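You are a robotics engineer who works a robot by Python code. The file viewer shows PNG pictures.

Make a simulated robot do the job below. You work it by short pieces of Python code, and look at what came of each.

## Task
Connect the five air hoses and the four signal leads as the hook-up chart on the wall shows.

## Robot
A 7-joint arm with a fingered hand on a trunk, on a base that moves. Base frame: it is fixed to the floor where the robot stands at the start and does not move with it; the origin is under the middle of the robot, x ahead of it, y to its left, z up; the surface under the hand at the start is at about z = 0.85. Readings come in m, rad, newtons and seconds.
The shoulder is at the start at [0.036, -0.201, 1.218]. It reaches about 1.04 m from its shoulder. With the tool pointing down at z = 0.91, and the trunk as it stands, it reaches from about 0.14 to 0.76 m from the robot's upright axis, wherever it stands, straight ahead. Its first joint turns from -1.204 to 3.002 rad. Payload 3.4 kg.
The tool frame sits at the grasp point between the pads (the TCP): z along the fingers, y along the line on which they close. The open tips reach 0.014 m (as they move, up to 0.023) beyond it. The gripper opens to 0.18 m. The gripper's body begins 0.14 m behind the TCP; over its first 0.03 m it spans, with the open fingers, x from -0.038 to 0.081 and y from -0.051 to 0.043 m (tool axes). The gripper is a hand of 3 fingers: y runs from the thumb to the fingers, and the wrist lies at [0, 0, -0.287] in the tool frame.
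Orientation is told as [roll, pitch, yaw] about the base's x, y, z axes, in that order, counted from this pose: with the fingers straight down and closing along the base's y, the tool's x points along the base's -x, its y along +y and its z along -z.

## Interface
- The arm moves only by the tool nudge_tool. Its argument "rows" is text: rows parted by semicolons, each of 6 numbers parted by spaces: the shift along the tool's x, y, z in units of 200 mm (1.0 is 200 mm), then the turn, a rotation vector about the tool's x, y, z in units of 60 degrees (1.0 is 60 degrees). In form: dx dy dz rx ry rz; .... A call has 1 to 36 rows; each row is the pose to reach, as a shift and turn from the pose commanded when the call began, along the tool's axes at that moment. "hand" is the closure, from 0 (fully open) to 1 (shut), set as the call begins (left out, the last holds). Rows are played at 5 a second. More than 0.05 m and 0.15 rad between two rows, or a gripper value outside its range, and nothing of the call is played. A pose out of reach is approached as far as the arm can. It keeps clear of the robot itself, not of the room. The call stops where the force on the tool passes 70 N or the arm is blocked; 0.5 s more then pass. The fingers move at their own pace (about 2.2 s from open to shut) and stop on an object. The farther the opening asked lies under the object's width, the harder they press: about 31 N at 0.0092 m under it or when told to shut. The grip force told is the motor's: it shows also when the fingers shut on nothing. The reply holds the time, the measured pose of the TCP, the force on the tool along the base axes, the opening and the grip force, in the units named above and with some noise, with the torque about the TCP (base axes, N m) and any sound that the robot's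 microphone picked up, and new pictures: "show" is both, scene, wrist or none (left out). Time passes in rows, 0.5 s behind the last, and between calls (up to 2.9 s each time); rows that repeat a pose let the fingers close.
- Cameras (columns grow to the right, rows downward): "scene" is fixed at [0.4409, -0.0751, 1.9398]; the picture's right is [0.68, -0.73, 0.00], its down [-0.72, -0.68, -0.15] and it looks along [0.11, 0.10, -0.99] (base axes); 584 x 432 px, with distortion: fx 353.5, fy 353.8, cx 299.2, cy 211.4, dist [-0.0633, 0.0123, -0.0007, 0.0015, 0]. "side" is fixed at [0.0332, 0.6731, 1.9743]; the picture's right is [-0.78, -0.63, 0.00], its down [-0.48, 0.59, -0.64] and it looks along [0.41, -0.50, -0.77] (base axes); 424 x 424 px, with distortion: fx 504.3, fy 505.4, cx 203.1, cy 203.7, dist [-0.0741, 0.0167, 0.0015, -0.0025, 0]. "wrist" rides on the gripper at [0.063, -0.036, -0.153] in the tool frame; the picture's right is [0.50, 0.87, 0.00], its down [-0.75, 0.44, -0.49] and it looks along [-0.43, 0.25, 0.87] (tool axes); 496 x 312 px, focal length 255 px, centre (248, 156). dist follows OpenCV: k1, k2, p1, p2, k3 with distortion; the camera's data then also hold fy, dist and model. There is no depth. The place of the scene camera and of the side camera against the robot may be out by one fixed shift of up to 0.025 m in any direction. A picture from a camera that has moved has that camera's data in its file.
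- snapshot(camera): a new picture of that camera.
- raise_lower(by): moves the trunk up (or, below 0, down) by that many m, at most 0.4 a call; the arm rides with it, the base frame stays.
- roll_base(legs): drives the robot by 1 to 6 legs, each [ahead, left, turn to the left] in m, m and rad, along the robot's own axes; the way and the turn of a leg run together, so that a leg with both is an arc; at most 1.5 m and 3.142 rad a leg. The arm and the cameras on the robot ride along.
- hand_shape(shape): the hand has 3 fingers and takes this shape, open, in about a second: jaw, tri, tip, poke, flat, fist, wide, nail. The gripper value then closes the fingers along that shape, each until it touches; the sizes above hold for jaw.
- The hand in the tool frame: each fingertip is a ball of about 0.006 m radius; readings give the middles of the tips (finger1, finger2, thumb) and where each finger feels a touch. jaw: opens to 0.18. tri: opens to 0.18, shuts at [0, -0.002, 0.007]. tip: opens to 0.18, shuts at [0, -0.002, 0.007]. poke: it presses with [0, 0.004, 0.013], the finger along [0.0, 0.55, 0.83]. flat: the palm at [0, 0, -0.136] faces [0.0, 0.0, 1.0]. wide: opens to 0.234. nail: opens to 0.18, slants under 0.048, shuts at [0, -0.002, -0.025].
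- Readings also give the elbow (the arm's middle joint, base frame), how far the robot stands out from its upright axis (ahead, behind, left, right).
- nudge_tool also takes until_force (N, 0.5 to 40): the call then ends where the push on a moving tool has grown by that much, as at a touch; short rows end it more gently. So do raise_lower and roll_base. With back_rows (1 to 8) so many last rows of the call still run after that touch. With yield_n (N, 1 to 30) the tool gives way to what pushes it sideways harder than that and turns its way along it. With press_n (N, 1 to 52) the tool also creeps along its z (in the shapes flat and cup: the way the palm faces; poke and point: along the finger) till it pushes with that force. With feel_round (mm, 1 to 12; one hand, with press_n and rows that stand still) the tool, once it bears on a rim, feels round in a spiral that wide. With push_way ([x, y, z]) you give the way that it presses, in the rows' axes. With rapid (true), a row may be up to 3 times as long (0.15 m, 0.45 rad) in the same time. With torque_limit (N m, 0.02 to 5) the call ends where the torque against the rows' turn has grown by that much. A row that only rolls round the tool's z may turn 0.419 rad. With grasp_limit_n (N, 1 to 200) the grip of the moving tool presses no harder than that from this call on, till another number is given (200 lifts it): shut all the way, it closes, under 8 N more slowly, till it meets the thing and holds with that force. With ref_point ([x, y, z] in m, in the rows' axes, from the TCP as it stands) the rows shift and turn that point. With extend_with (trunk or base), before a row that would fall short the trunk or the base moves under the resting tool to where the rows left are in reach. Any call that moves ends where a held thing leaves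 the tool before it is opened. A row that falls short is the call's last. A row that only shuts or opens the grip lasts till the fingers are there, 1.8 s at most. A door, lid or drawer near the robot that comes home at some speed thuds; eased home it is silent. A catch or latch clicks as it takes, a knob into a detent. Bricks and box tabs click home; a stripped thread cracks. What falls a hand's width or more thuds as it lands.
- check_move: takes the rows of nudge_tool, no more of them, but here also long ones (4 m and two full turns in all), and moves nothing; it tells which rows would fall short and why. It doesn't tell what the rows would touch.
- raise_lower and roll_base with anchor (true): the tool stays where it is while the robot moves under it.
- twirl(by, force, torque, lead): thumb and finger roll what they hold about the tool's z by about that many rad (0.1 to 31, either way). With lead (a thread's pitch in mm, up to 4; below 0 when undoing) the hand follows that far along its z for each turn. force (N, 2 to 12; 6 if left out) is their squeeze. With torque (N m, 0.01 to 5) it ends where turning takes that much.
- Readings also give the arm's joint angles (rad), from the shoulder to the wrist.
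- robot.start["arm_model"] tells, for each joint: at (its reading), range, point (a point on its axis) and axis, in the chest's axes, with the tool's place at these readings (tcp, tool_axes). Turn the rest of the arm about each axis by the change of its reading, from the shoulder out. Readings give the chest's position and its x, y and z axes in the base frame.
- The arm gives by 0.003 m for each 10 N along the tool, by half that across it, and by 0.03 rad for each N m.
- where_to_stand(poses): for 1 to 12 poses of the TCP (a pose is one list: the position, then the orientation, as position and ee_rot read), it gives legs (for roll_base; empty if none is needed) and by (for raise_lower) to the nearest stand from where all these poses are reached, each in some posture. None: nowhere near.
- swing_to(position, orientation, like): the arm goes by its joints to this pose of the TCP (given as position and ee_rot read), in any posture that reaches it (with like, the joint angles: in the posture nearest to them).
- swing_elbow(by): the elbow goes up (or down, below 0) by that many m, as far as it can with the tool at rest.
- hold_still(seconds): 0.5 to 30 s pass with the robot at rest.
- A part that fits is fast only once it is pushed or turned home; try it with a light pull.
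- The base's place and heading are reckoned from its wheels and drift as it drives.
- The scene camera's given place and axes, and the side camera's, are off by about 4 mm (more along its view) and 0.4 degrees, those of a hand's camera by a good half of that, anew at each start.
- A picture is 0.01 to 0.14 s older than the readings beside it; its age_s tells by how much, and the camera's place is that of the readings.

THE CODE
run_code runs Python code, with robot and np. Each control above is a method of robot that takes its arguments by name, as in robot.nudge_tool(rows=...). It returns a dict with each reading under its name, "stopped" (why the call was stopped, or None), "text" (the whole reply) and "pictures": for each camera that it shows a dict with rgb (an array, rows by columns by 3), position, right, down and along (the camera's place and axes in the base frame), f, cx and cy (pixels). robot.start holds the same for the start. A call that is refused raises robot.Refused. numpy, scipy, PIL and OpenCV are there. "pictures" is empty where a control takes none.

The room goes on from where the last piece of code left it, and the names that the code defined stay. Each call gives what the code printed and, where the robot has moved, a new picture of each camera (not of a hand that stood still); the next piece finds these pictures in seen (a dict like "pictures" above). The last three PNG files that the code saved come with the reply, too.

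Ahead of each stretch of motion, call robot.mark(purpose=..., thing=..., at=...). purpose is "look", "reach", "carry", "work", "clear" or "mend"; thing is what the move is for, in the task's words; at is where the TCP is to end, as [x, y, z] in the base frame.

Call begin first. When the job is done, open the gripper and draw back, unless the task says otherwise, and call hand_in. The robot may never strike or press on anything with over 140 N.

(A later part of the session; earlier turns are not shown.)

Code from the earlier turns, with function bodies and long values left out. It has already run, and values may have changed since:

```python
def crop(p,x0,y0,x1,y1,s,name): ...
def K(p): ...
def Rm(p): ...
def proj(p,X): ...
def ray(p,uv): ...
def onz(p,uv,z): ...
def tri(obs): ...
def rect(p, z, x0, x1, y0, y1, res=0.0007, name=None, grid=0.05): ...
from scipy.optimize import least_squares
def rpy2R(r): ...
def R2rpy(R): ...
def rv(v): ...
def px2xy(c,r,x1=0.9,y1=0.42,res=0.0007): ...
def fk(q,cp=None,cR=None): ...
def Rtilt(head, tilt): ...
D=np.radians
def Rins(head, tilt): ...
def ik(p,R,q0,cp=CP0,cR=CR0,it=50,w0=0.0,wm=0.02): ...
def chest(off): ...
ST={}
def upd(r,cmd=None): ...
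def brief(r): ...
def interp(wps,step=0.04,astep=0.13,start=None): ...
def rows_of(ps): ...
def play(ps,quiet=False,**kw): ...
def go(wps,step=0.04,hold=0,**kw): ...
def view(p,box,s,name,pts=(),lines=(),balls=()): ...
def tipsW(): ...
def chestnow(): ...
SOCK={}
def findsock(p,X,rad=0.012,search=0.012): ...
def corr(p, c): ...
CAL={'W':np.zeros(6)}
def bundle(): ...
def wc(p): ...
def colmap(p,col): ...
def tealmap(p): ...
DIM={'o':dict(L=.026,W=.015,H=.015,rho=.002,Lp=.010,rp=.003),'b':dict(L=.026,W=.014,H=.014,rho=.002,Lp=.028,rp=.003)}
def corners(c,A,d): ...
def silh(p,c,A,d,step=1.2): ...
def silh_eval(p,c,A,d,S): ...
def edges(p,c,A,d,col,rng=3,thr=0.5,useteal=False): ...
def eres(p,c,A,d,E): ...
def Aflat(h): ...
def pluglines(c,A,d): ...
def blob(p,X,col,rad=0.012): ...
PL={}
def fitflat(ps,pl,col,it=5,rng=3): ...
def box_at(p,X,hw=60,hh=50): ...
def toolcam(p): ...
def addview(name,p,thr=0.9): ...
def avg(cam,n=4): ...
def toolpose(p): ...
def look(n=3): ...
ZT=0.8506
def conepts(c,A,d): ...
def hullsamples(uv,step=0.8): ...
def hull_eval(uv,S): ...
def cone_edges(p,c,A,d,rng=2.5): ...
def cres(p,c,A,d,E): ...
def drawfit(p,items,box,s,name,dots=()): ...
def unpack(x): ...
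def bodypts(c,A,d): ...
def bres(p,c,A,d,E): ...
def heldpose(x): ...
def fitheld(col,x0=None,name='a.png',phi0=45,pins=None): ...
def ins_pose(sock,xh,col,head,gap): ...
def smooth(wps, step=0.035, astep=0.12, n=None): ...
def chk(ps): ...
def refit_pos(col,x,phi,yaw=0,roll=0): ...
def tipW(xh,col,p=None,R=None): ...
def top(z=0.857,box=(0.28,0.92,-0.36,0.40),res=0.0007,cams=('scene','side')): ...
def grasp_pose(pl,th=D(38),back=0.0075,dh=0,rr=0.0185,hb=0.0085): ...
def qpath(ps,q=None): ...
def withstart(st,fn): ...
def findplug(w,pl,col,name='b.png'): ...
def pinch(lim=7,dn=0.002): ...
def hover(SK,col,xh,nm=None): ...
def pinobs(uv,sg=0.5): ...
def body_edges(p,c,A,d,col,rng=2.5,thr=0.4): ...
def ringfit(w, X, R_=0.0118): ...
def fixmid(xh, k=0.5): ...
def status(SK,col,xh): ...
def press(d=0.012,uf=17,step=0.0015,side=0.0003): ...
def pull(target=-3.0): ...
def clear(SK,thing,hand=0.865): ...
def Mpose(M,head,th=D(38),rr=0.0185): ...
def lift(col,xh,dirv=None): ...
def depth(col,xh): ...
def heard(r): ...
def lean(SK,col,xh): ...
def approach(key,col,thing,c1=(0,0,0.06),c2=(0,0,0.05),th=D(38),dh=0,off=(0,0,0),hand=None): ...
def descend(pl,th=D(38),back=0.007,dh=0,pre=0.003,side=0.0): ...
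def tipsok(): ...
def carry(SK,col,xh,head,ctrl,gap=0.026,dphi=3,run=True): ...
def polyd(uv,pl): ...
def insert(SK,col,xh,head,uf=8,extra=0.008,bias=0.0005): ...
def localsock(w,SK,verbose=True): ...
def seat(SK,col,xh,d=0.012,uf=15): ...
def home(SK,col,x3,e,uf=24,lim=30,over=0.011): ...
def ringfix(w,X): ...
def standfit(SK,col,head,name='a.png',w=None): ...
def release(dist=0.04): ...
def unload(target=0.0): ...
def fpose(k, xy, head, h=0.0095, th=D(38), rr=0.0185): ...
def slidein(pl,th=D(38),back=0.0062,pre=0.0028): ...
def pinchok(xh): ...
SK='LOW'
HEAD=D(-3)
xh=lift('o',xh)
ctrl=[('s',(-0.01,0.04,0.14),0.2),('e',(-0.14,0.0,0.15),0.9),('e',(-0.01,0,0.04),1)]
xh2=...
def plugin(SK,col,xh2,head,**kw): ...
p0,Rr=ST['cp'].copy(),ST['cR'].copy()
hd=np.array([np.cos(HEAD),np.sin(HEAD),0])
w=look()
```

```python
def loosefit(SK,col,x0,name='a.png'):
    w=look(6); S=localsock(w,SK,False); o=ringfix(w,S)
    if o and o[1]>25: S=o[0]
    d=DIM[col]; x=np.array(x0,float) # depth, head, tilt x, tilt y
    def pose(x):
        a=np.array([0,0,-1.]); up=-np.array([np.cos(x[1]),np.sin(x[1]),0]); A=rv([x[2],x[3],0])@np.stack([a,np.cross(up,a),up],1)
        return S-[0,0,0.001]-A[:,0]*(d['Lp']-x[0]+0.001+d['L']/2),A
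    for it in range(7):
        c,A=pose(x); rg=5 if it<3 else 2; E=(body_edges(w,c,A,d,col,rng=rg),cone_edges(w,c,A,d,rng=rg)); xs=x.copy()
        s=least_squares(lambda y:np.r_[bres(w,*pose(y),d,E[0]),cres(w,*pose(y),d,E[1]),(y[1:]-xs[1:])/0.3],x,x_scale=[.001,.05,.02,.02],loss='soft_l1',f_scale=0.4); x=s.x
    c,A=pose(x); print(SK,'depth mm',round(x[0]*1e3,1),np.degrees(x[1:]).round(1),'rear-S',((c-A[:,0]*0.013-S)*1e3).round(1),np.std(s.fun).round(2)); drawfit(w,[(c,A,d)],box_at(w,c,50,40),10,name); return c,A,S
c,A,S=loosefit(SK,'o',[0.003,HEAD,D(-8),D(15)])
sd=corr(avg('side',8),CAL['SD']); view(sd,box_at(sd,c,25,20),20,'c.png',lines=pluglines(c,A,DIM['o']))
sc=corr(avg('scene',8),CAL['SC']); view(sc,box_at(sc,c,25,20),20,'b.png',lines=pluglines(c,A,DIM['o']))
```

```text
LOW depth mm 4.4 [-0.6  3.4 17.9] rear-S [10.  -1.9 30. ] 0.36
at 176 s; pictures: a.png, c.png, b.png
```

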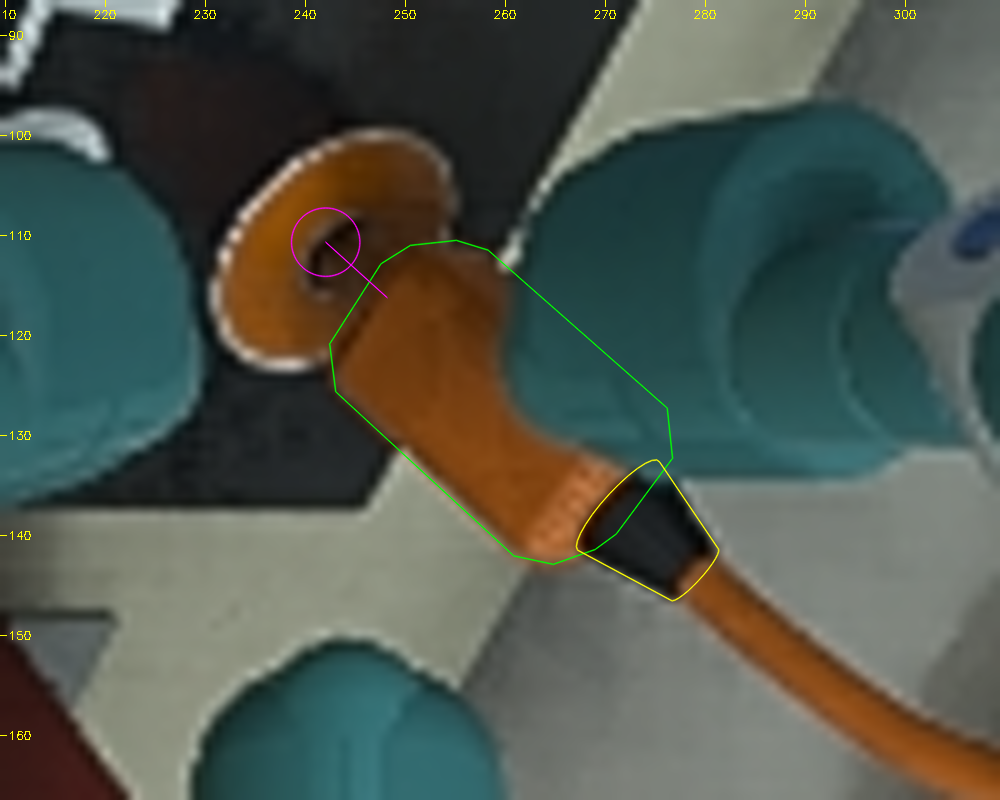

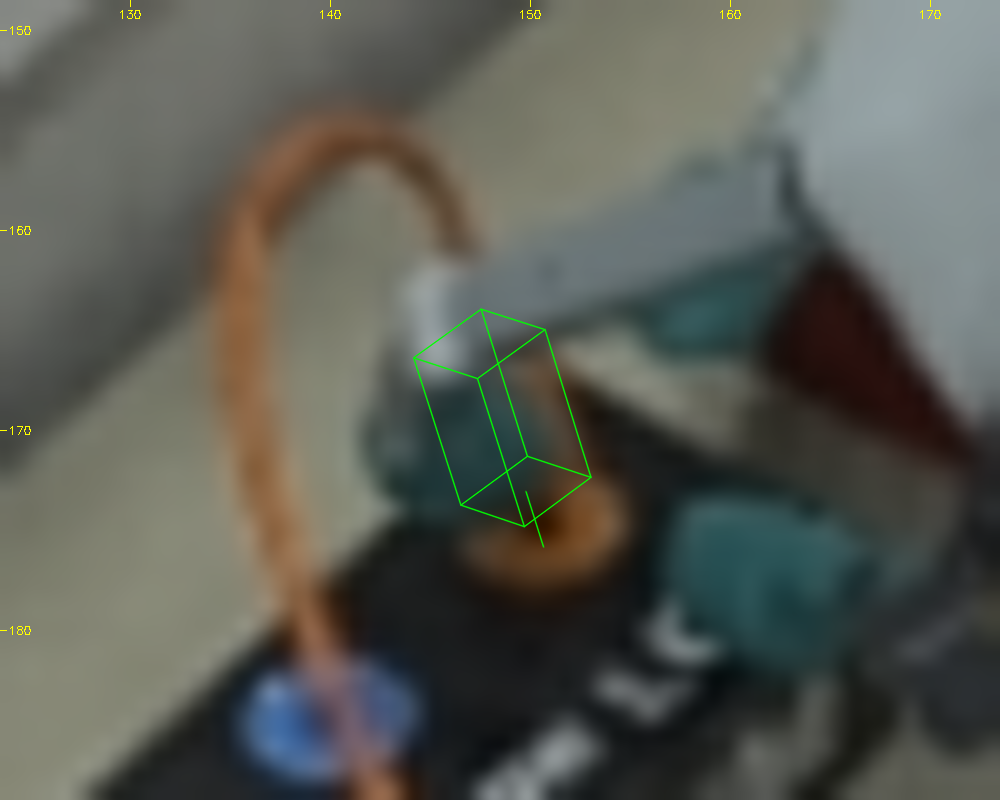

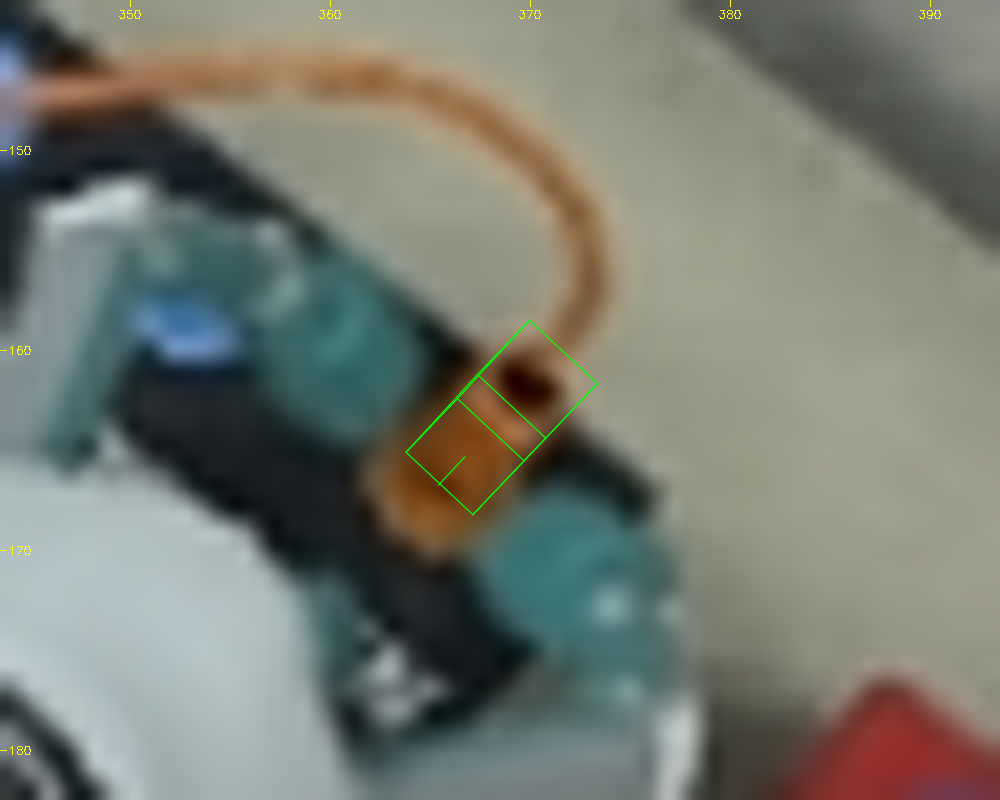

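```python
def regrip_pose(c,A,head,tilt,along=-0.007,up=-0.0015):
    R=Rins(head,tilt); return c+A@np.array([along,0,up])-R@np.array([0,0.0055,0.0065]),R
c2=c+np.array([-0.0009,0,0.0008])
tp,tR=regrip_pose(c2,A,D(-1),D(24))
r=go([(tp-tR[:,2]*0.012+[0,0,0.002],tR,0.012),(tp,tR,0.005)],until_force=4)
c,A,S=loosefit(SK,'o',[0.004,D(-1),D(3),D(17)],name='b.png'); T=(np.array(tipsW())-c)@A; print((T*1e3).round(1))
```

```text
t 178.0 stop None p [0.8092, -0.04, 0.9166] rpy [0.418, 0.003, -1.592] F [0.6, -1.0, -0.4] T [0.02, -0.01, 0.02] w 0.0247 gf 0.0
   tips [[0.0163, 0.0093, 0.0068], [-0.0172, 0.0096, 0.0068], [0.0001, -0.0187, 0.007]] q [0.981, 0.902, -1.276, 1.52, 0.862, -1.121, 0.988]
   > joints allow a turn about the tool's z of: [3.491, -4.189]
LOW depth mm 5.0 [-6.7  3.1 16.5] rear-S [ 9.1 -1.7 29.6] 0.44
[[ -9.6 -16.2  -3.6]
 [-11.4  17.1  -6.8]
 [  8.    2.7  15.9]]
at 178 s; pictures: scene, wrist, side, b.png
```

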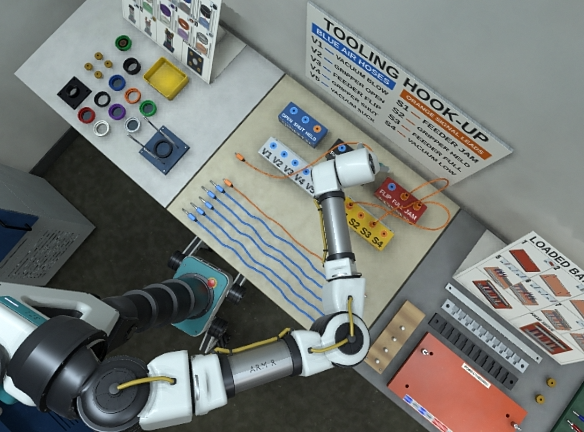

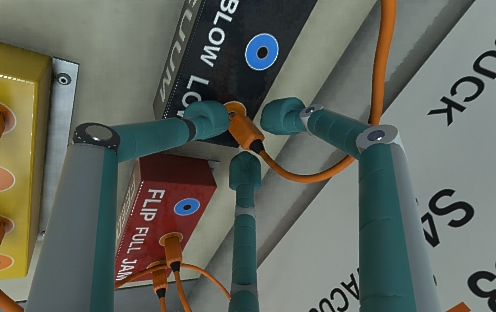

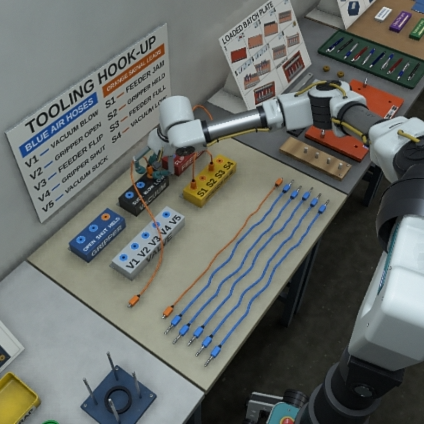

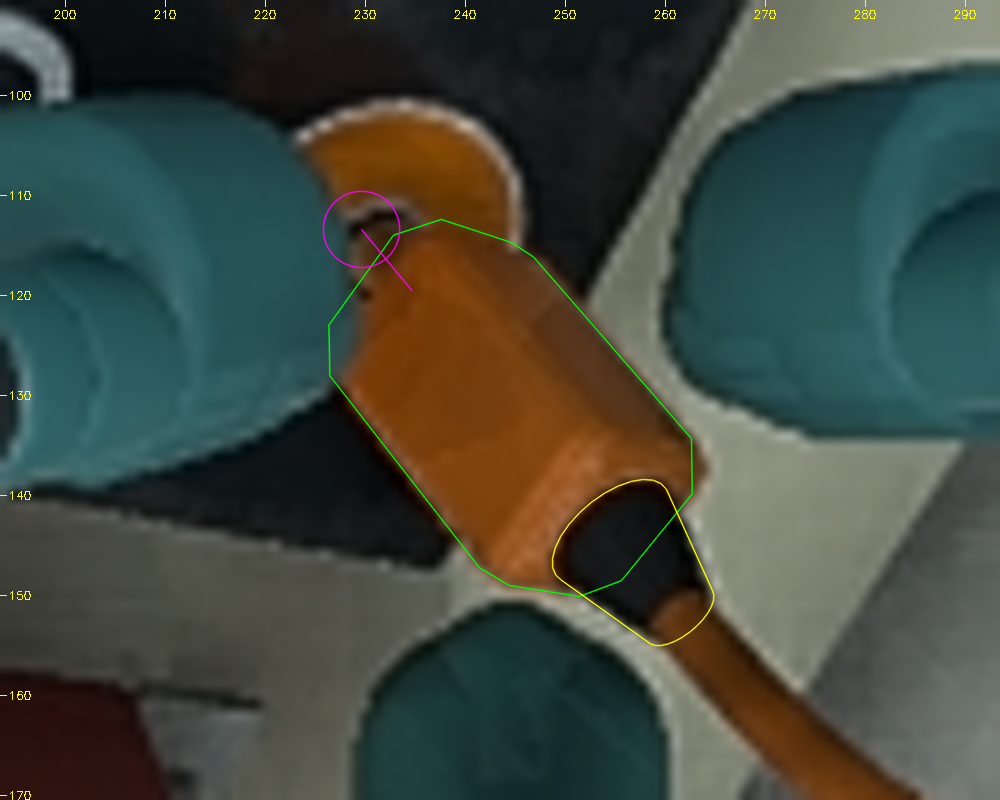

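```python
p0,Rr=ST['cp'].copy(),ST['cR'].copy()
r=play([(p0+[-0.001,0,-0.0008],Rr)]*2,hand=1.0,grasp_limit_n=7); look(); x3=fitheld('o',phi0=50,name='b.png'); x3,e=lean(SK,'o',x3)
p0,Rr=ST['cp'].copy(),ST['cR'].copy(); d_=-np.r_[e[:2],0]*0.85
r=go([(p0+d_,Rr@rv([D(4),0,0]).T if False else Rr,0.003)],until_force=8); x3[3]+=D(10); x3,e=lean(SK,'o',x3)
```

```text
t 179.1 stop None p [0.8062, -0.0417, 0.918] rpy [0.418, 0.003, -1.592] F [-1.0, 0.7, -0.3] T [0.01, 0.01, 0.02] w 0.0169 gf 5.1
   tips [[0.0122, 0.0054, 0.0076], [-0.0107, 0.0048, 0.0065], [0.0, -0.0149, 0.0063]] q [0.977, 0.902, -1.276, 1.522, 0.86, -1.121, 0.99]
   > touch: [[0.0083, 0.0055, 0.0067], [-0.0061, 0.005, 0.0071], [0.0004, -0.0104, 0.0091]]
   > joints allow a turn about the tool's z of: [3.491, -4.189]
held: phi 53.7 yaw -3.6 roll -0.1 sd [1.  0.6 0.8] tips in plug frame mm [[-4.1, -11.4, -5.1], [-6.1, 11.4, -3.9], [6.0, 1.4, 12.1]] n 49 40 rms 0.86
  ring BLOW [ 1.   1.5 -0.7] 11.11 72
  ring FLIP [ 1.1  1.3 -0.6] 11.14 72
held: phi 53.2 yaw -4.1 roll 0.0 sd [1.  0.6 0.8] tips in plug frame mm [[-4.2, -11.4, -5.1], [-6.3, 11.5, -4.0], [6.1, 1.6, 11.9]] n 47 40 rms 0.92
rear-S [ 5.9 -2.1 31.1] axis [-0.219  0.076 -0.973] tip-S [-2.   0.6 -3.9]
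t 180.1 stop None p [0.8032, -0.0389, 0.9165] rpy [0.419, 0.002, -1.592] F [0.4, 0.0, 1.8] T [0.02, -0.02, 0.02] w 0.0166 gf 4.6
   tips [[0.0122, 0.0054, 0.0076], [-0.0111, 0.0052, 0.0061], [0.0, -0.0118, 0.0059]] q [0.986, 0.911, -1.299, 1.539, 0.857, -1.114, 1.011]
   > touch: [[0.007, 0.0052, 0.0069], [-0.0067, 0.0054, 0.0076], [0.0, -0.0072, 0.0083]]
   > joints allow a turn about the tool's z of: [3.491, -4.363]
  ring BLOW [-0.7  1.3 -0.9] 11.1 72
  ring FLIP [-0.6  0.9 -0.8] 11.06 63
held: phi 61.8 yaw -0.5 roll -0.2 sd [0.8 0.6 0.9] tips in plug frame mm [[-2.9, -11.6, -4.9], [-4.4, 11.6, -3.9], [3.6, 0.5, 11.1]] n 45 41 rms 0.52
rear-S [ 1.  -0.2 32.8] axis [-0.072  0.012 -0.997] tip-S [-1.6  0.2 -3.1]
at 180 s; pictures: scene, wrist, side, b.png, a.png
```

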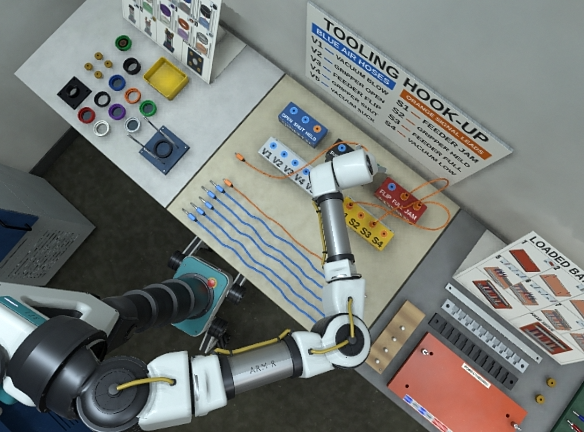

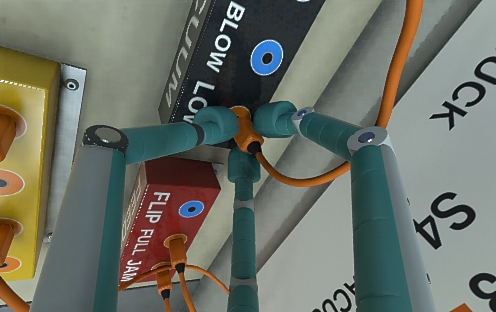

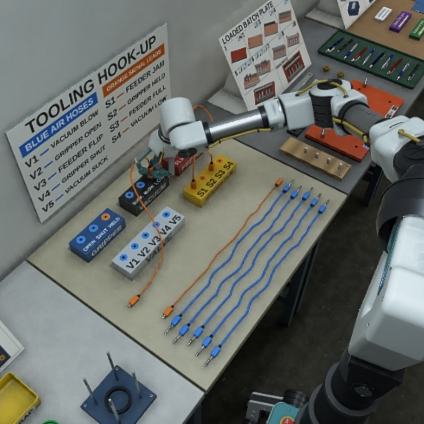

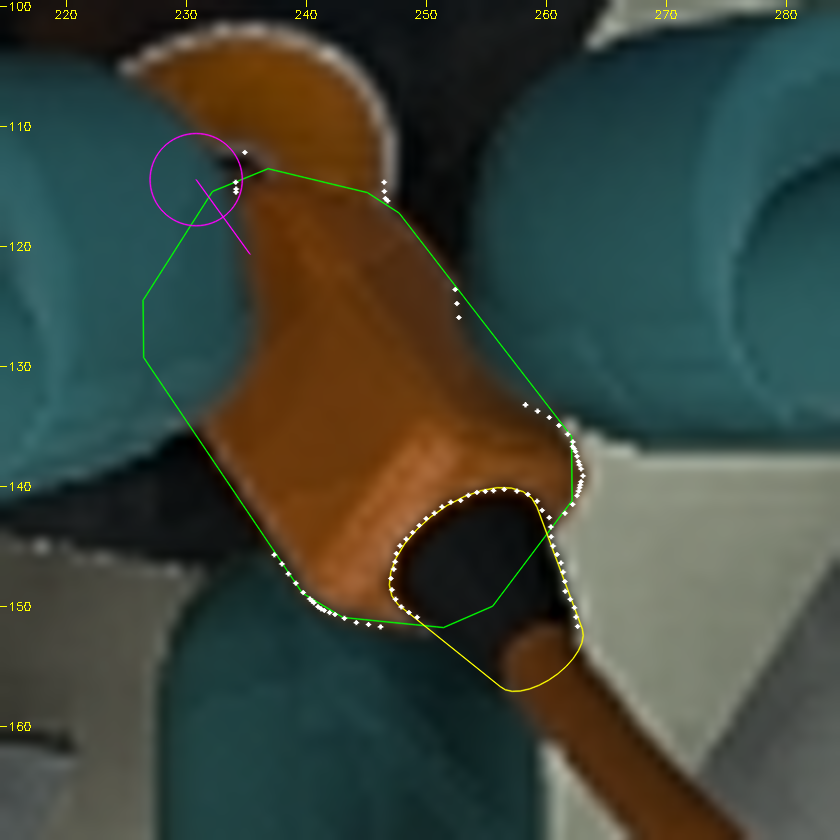

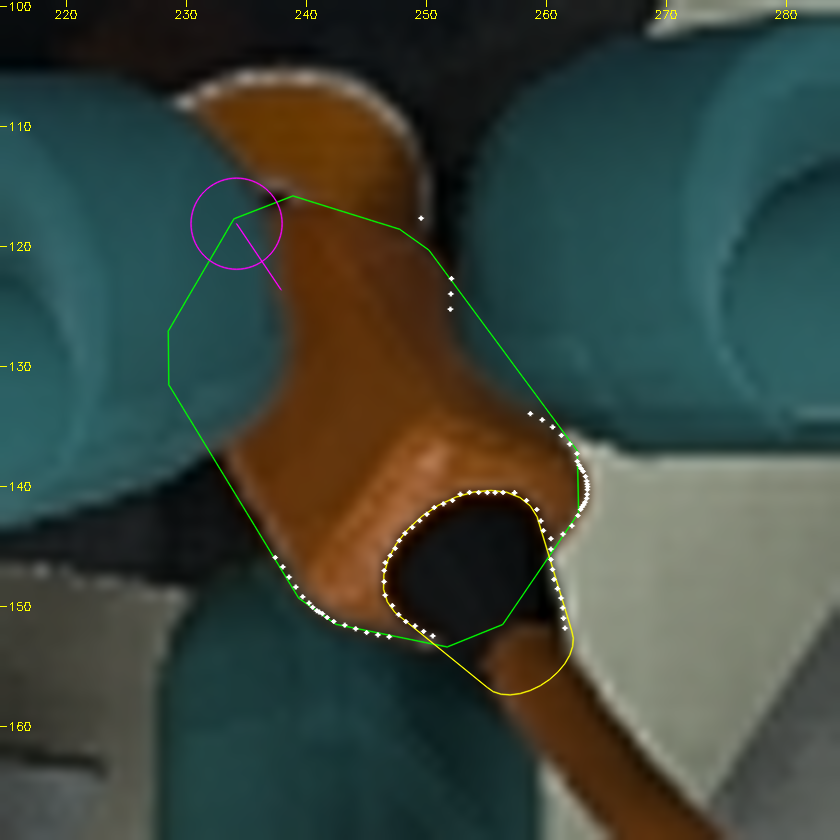

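```python
robot.mark(purpose='work',thing='orange signal lead: push plug into LOW',at=(ST['p']-[0,0,0.007]).tolist())
x3,e=home(SK,'o',x3,e,uf=24,lim=26,over=0.011)
```

```text
t 182.2 stop stopped in row 9: the held thing left the tool; the commanded pose is now the measured one p [0.8, -0.0372, 0.9073] rpy [0.42, 0.002, -1.588] F [-0.9, 0.4, 4.9] T [0.05, 0.05, -0.02] w 0.0 gf 7.1
   tips [[-0.0176, 0.0007, 0.0007], [0.0021, -0.0151, 0.0016], [-0.0003, 0.0061, 0.003]] q [0.97, 0.904, -1.3, 1.527, 0.848, -1.098, 1.012]
   > joints allow a turn about the tool's z of: [3.491, -4.363]
   > stopped in row 9: the held thing left the tool; the commanded pose is now the measured one
  ring BLOW [-0.8  0.5 -0.7] 11.11 72
  ring FLIP [-0.7 -0.2 -1.1] 11.05 70
held: phi 54.8 yaw -0.0 roll 0.1 sd [1.3 0.6 0.8] tips in plug frame mm [[-27.1, 9.8, 28.8], [-17.3, -9.8, 41.2], [-28.3, -7.5, 23.1]] n 18 6 rms 0.52
rear-S [14.  -2.7  5.7] axis [-0.195  0.009 -0.981] tip-S [  7.   -2.3 -29.6]
at 183 s; pictures: scene, wrist, side, a.png
```

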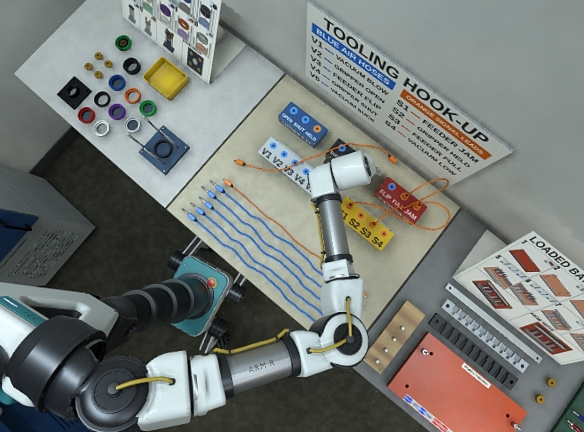

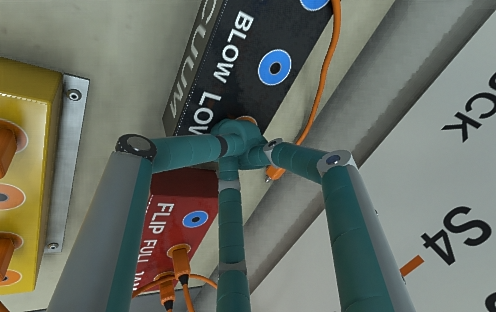

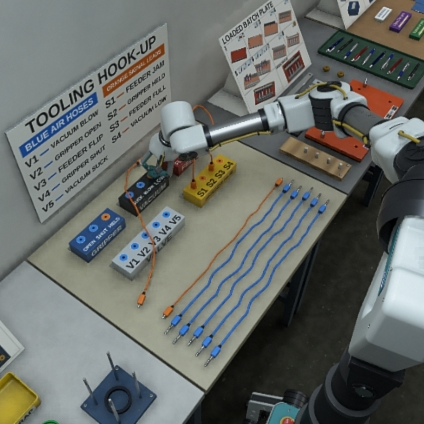

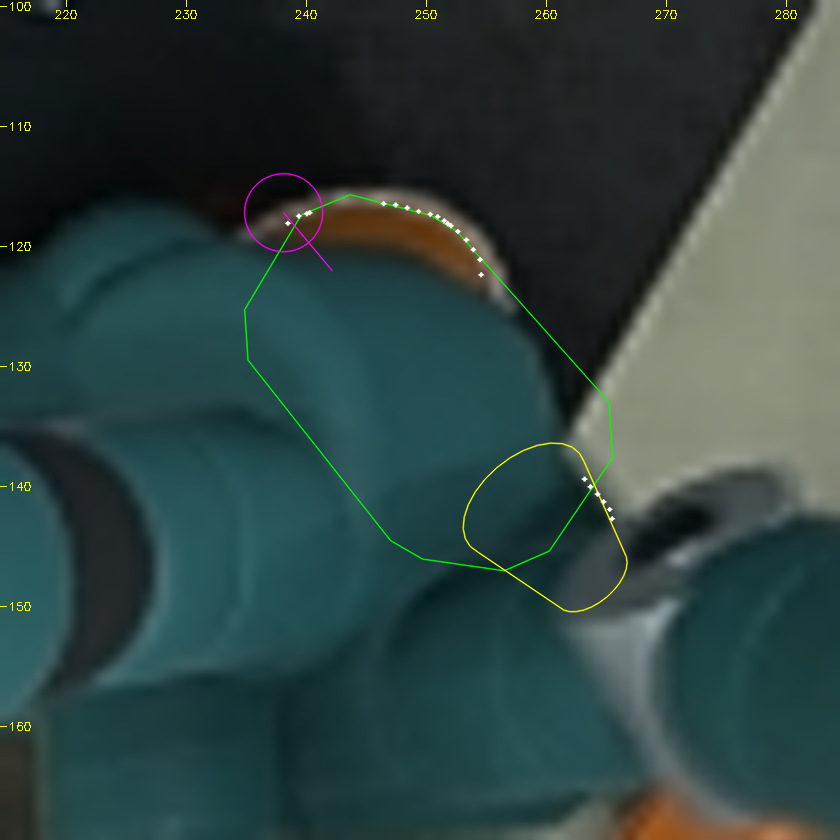

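```python
robot.mark(purpose='mend',thing='orange signal lead 1: plug fell behind the block',at=(ST['p']+[-0.02,0,0.06]).tolist())
p0,Rr=ST['cp'].copy(),ST['cR'].copy()
r=go([(p0+[-0.005,0,0.03],Rr,0.015),(p0+[-0.02,0,0.06],Rr,0.015)],hand=0.865,grasp_limit_n=12); w=look(); top()
```

```text
t 184.4 stop None p [0.7817, -0.0383, 0.9635] rpy [0.42, 0.001, -1.59] F [0.4, 0.6, 0.9] T [0.01, 0.01, -0.04] w 0.0242 gf 0.0
   tips [[0.0161, 0.0094, 0.0075], [-0.016, 0.0088, 0.007], [-0.0004, -0.0184, 0.0067]] q [1.005, 0.984, -1.255, 1.696, 0.878, -1.216, 1.045]
   > joints allow a turn about the tool's z of: [3.491, -4.189]
at 184 s; pictures: scene, wrist, side, t1.png, t2.png
```

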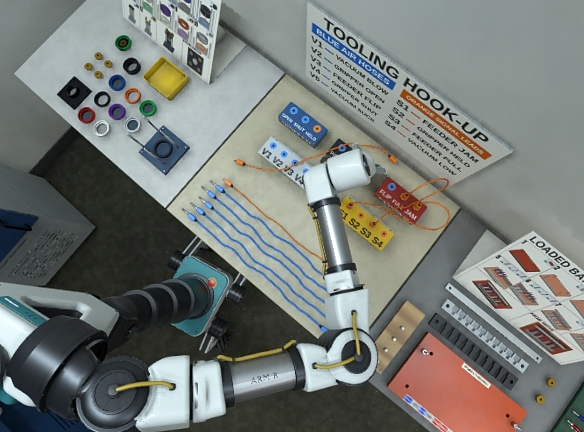

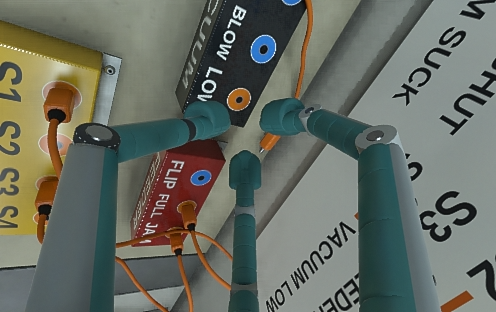

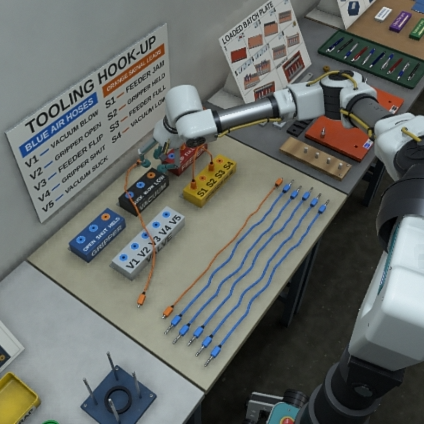

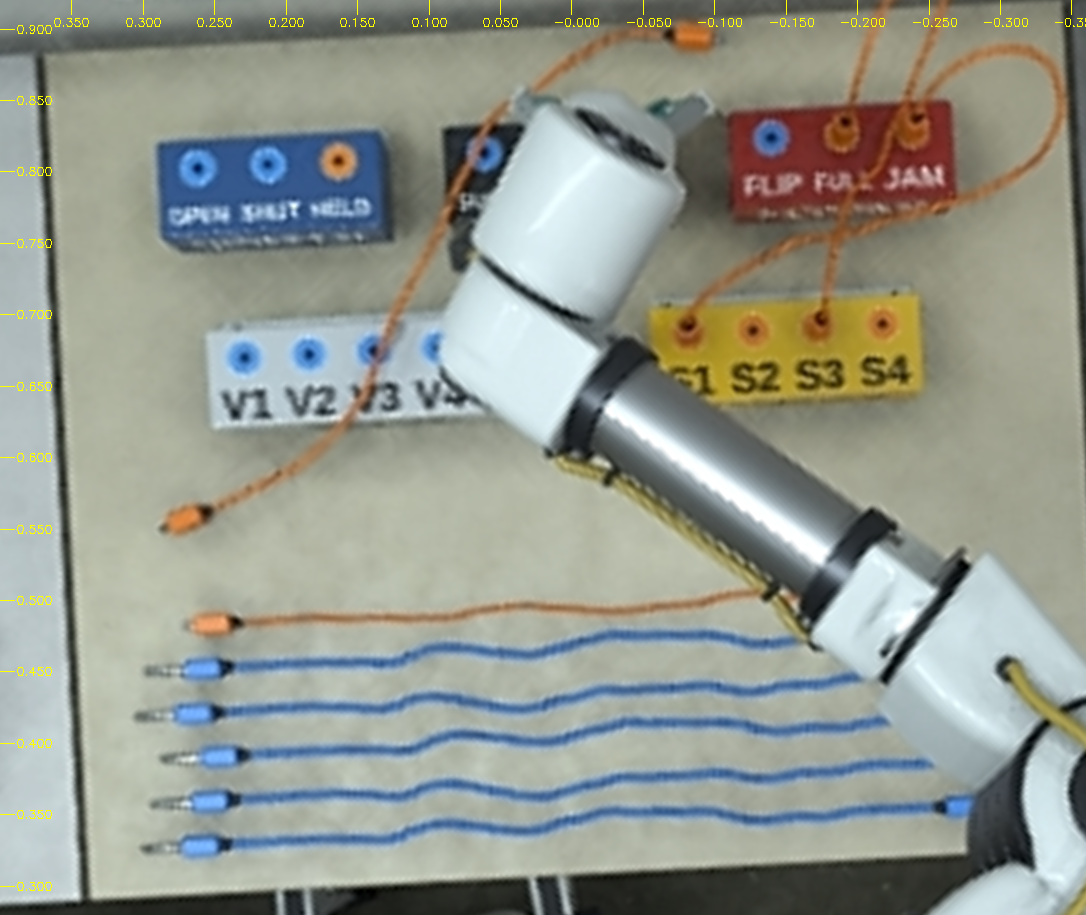

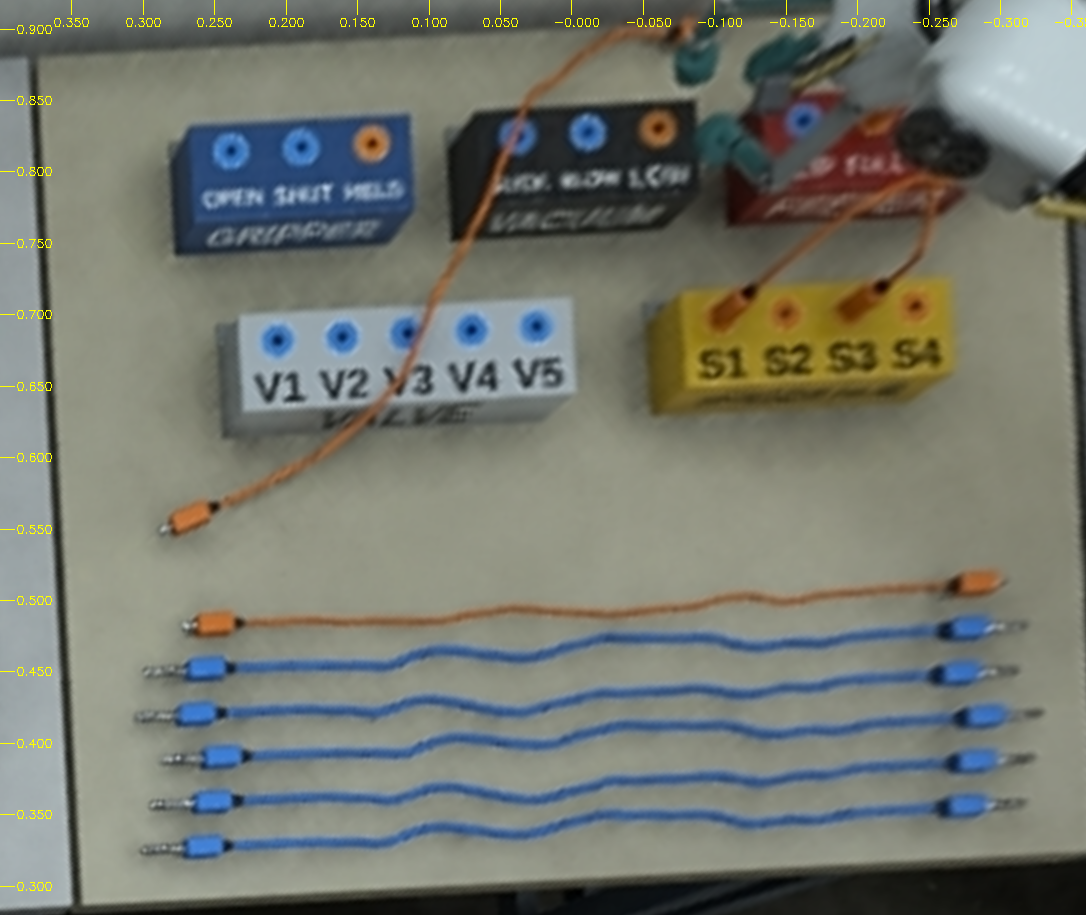

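```python
import inspect, types
g=globals()
names=[k for k,v in g.items() if isinstance(v,types.FunctionType)]
print(names)
top()
```

```text
['crop', 'avg', 'K', 'Rm', 'proj', 'ray', 'onz', 'tri', 'rect', 'least_squares', 'rpy2R', 'R2rpy', 'rv', 'px2xy', 'fk', 'ik', 'Rtilt', 'Rins', 'chest', 'upd', 'brief', 'interp', 'rows_of', 'play', 'go', 'view', 'tipsW', 'chestnow', 'findsock', 'corr', 'bundle', 'mc', 'wc', 'colmap', 'tealmap', 'corners', 'silh', 'silh_eval', 'edges', 'eres', 'Aflat', 'pluglines', 'blob', 'unpack', 'grasp_pose', 'fitflat', 'box_at', 'toolcam', 'addview', 'toolpose', 'look', 'conepts', 'hullsamples', 'hull_eval', 'cone_edges', 'cres', 'drawfit', 'bodypts', 'body_edges', 'bres', 'heldpose', 'fitheld', 'ins_pose', 'smooth', 'chk', 'refit_pos', 'tipW', 'top', 'qpath', 'release', 'withstart', 'findplug', 'descend', 'pinch', 'lift', 'hover', 'pinobs', '_be', 'ringfit', 'localsock', 'fixmid', 'insert', 'status', 'press', 'pull', 'clear', 'Mpose', 'slidein', 'carry', 'depth', 'heard', 'lean', 'approach', 'tipsok', 'polyd', 'seat', 'home', 'standfit', 'ringfix', 'unload', 'fpose', 'pinchok', 'plugin', 'loosefit', 'regrip_pose']
at 184 s; pictures: t1.png, t2.png
```

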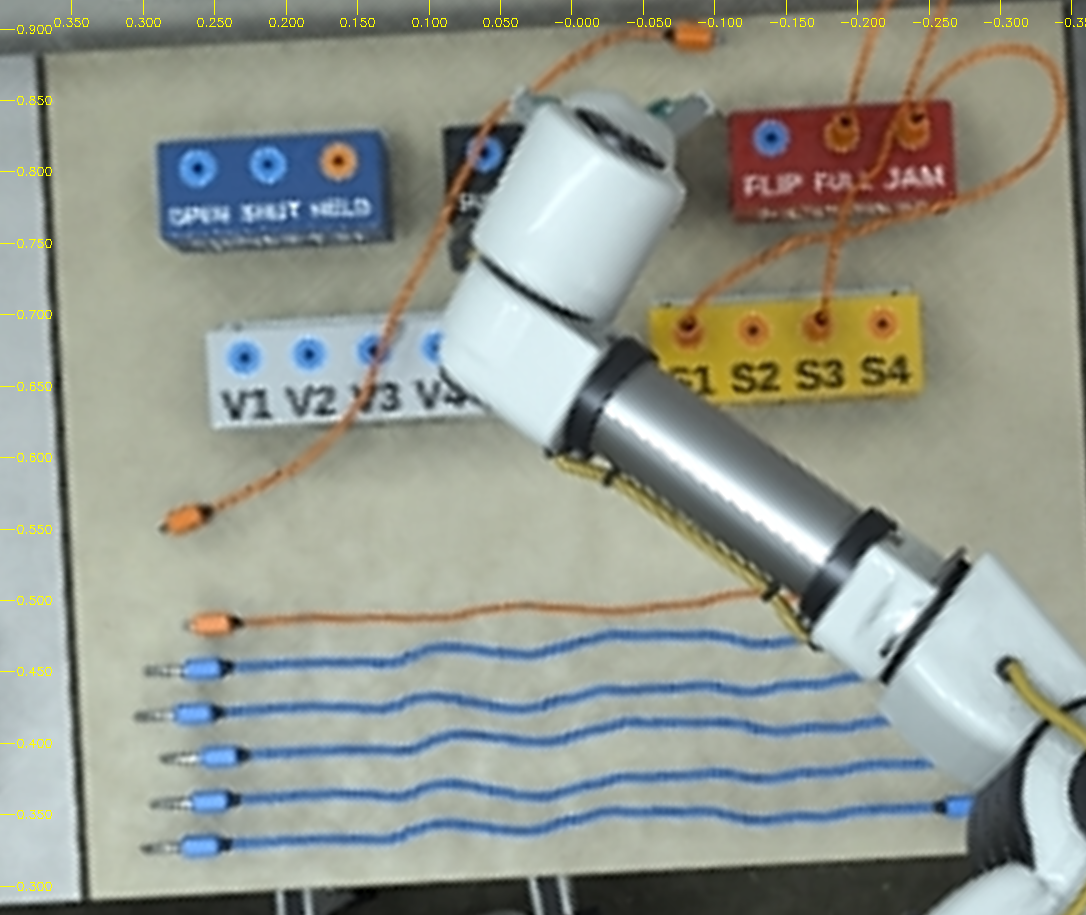

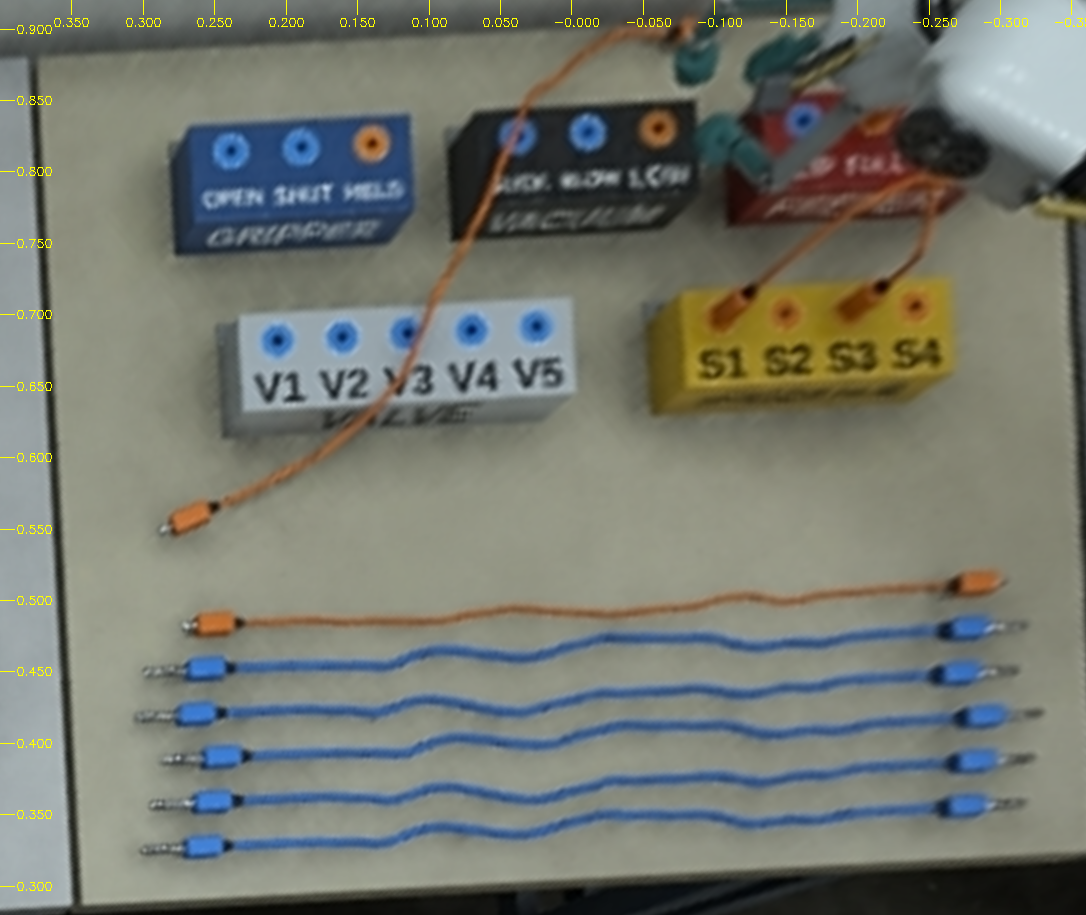

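```python
PL['o1L']=fitflat([ST['scene'],ST['side']],[0.556,0.269,D(113)],'o')
w=approach('o1L','o','orange signal lead 1: left plug',c1=(-0.02,0.03,0.04),c2=(0,0,0.07),th=D(36))
p=corr(avg('side',4),CAL['SD']); view(p,box_at(p,np.r_[0.59,0.23,0.92],60,60),7,'s.png')
view(w,(0,0,496,312),2,'w.png')
```

```text
fit [0.5577 0.2671 1.9584] deg 112.2 n 35 rms 0.42
t 188.0 stop None p [0.5666, 0.2443, 0.9005] rpy [-0.63, -0.004, -2.751] F [0.2, -0.3, -0.5] T [-0.01, -0.02, 0.04] w 0.0242 gf 0.1
   tips [[0.0161, 0.0094, 0.0075], [-0.016, 0.0088, 0.007], [-0.0004, -0.0184, 0.0067]] q [0.792, 0.702, -1.037, 1.691, 1.51, -1.225, 2.173]
   > joints allow a turn about the tool's z of: [0.873, -5.061]
blob [0.5543 0.2728 0.8576]
plug [0.5552 0.2706 1.9017] deg 109.0 n 111 rms 0.54
at 188 s; pictures: scene, wrist, side, b.png, s.png, w.png
```

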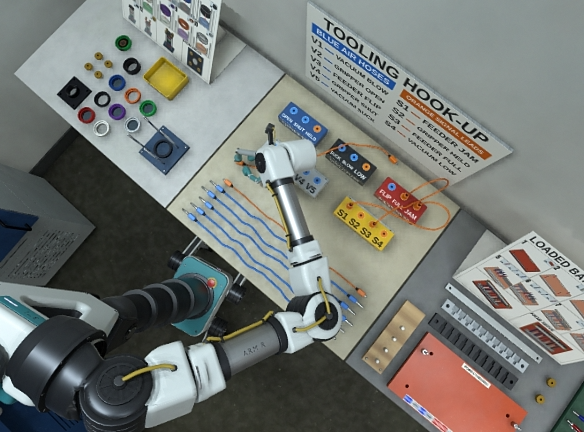

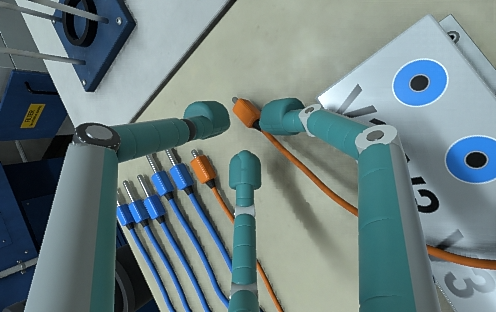

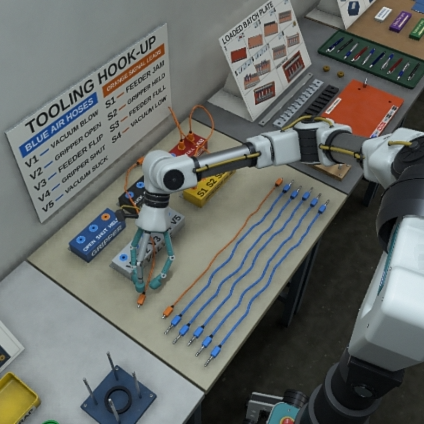

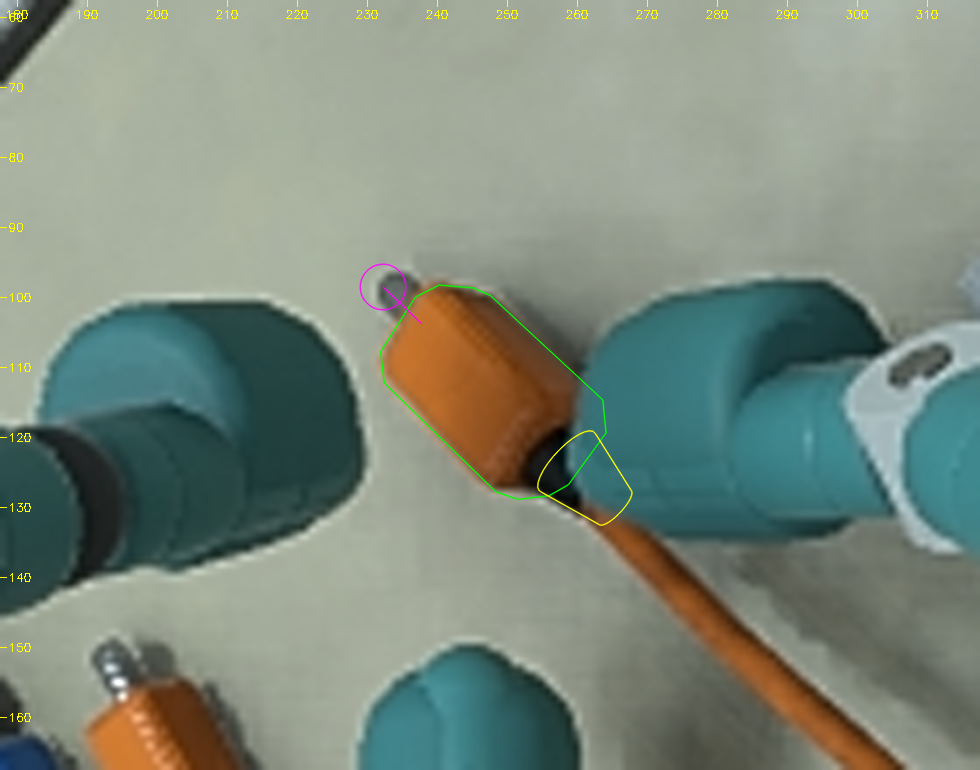

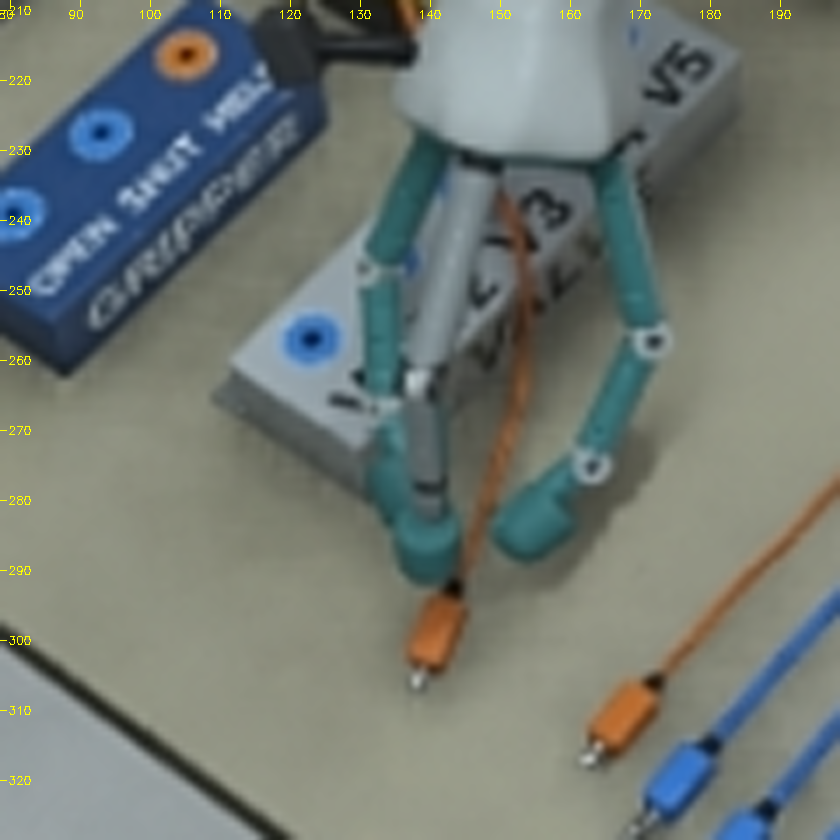

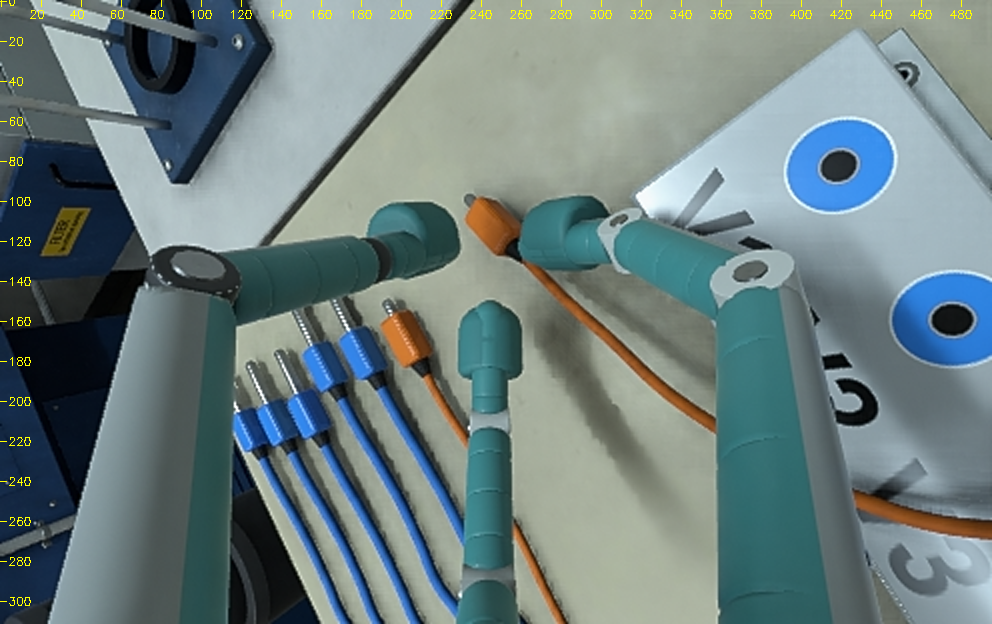

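```python
for uw,us in (((311,113),(133.5,267)),((376,139),(132,247)),((245,211),(163,275)),((245,292),(172,257))):
    X,e=tri([(w,np.array(uw,float)),(p,np.array(us,float))]); t=ST['R'].T@(X-ST['p']); print(X.round(4),t.round(4),np.hypot(*t[:2]).round(4),np.round(e,1).tolist())
print(onz(w,(317,96),0.8905))
pl=np.array([0.5555,0.2700,D(111.5)])
for th in (38,36,33):
    gp,gR=grasp_pose(pl,D(th),0.007)
    for r_,z_ in ((0.043,-0.016),(0.062,-0.056)):
        print(th,(gp+gR@np.array([0.866*r_,0.5*r_,z_])-[0,0,ZT]).round(4))
```

```text
[0.6127 0.2326 0.9071] [ 0.0391  0.0187 -0.0216] 0.0434 [[-0.3, 3.9], [-0.8, 0.2]]
[0.6377 0.2066 0.9425] [ 0.0521  0.0251 -0.07  ] 0.0578 [[-0.2, 5.3], [-0.7, 0.3]]
[0.5406 0.201  0.903 ] [-0.0396  0.0229 -0.019 ] 0.0458 [[0.2, 1.8], [-0.4, 0.3]]
[0.5417 0.1633 0.9372] [-0.053   0.0314 -0.0673] 0.0616 [[0.5, 3.2], [-0.4, 0.5]]
[0.61754287 0.24367772 0.8905    ]
38 [0.6022 0.2526 0.0191]
38 [0.6292 0.2287 0.0448]
36 [0.602  0.2529 0.0199]
36 [0.6288 0.2299 0.0467]
33 [0.6018 0.2535 0.0211]
33 [0.628  0.2319 0.0495]
at 188 s; pictures: none, as the robot has not moved
```

```python
th=D(36)
A_=fpose(0,(0.5732,0.2673),D(95),h=0.0105,th=th); B_=fpose(0,(0.5535,0.2640),D(101),h=0.0100,th=th)
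r=go([(A_[0]-A_[1][:,2]*0.014,A_[1],0.012),A_+(0.006,),B_+(0.005,)],hold=1)
w=look(); print([ (t-[0,0,ZT]).round(4) for t in tipsW()])
PL['o1L']=findplug(w,[0.5385,0.269,D(104)],'o')
p=corr(avg('side',4),CAL['SD']); view(p,box_at(p,np.r_[0.56,0.25,0.89],45,45),9,'s.png')
```

```text
t 190.8 stop None p [0.5377, 0.2645, 0.8725] rpy [-0.635, 0.002, -2.953] F [-0.3, 0.6, -0.6] T [0.03, 0.02, -0.01] w 0.0247 gf 0.1
   tips [[0.0161, 0.0094, 0.0075], [-0.016, 0.0088, 0.007], [-0.0004, -0.0184, 0.0067]] q [0.663, 0.726, -1.059, 1.84, 1.283, -1.054, 2.473]
   > joints allow a turn about the tool's z of: [0.524, -5.411]
[array([0.5546, 0.2648, 0.0111]), array([0.5231, 0.2589, 0.0117]), array([0.5342, 0.2831, 0.0281])]
blob [0.5383 0.2638 0.8576]
plug [0.5403 0.2623 2.018 ] deg 115.6 n 129 rms 0.77
at 191 s; pictures: scene, wrist, side, b.png, s.png
```

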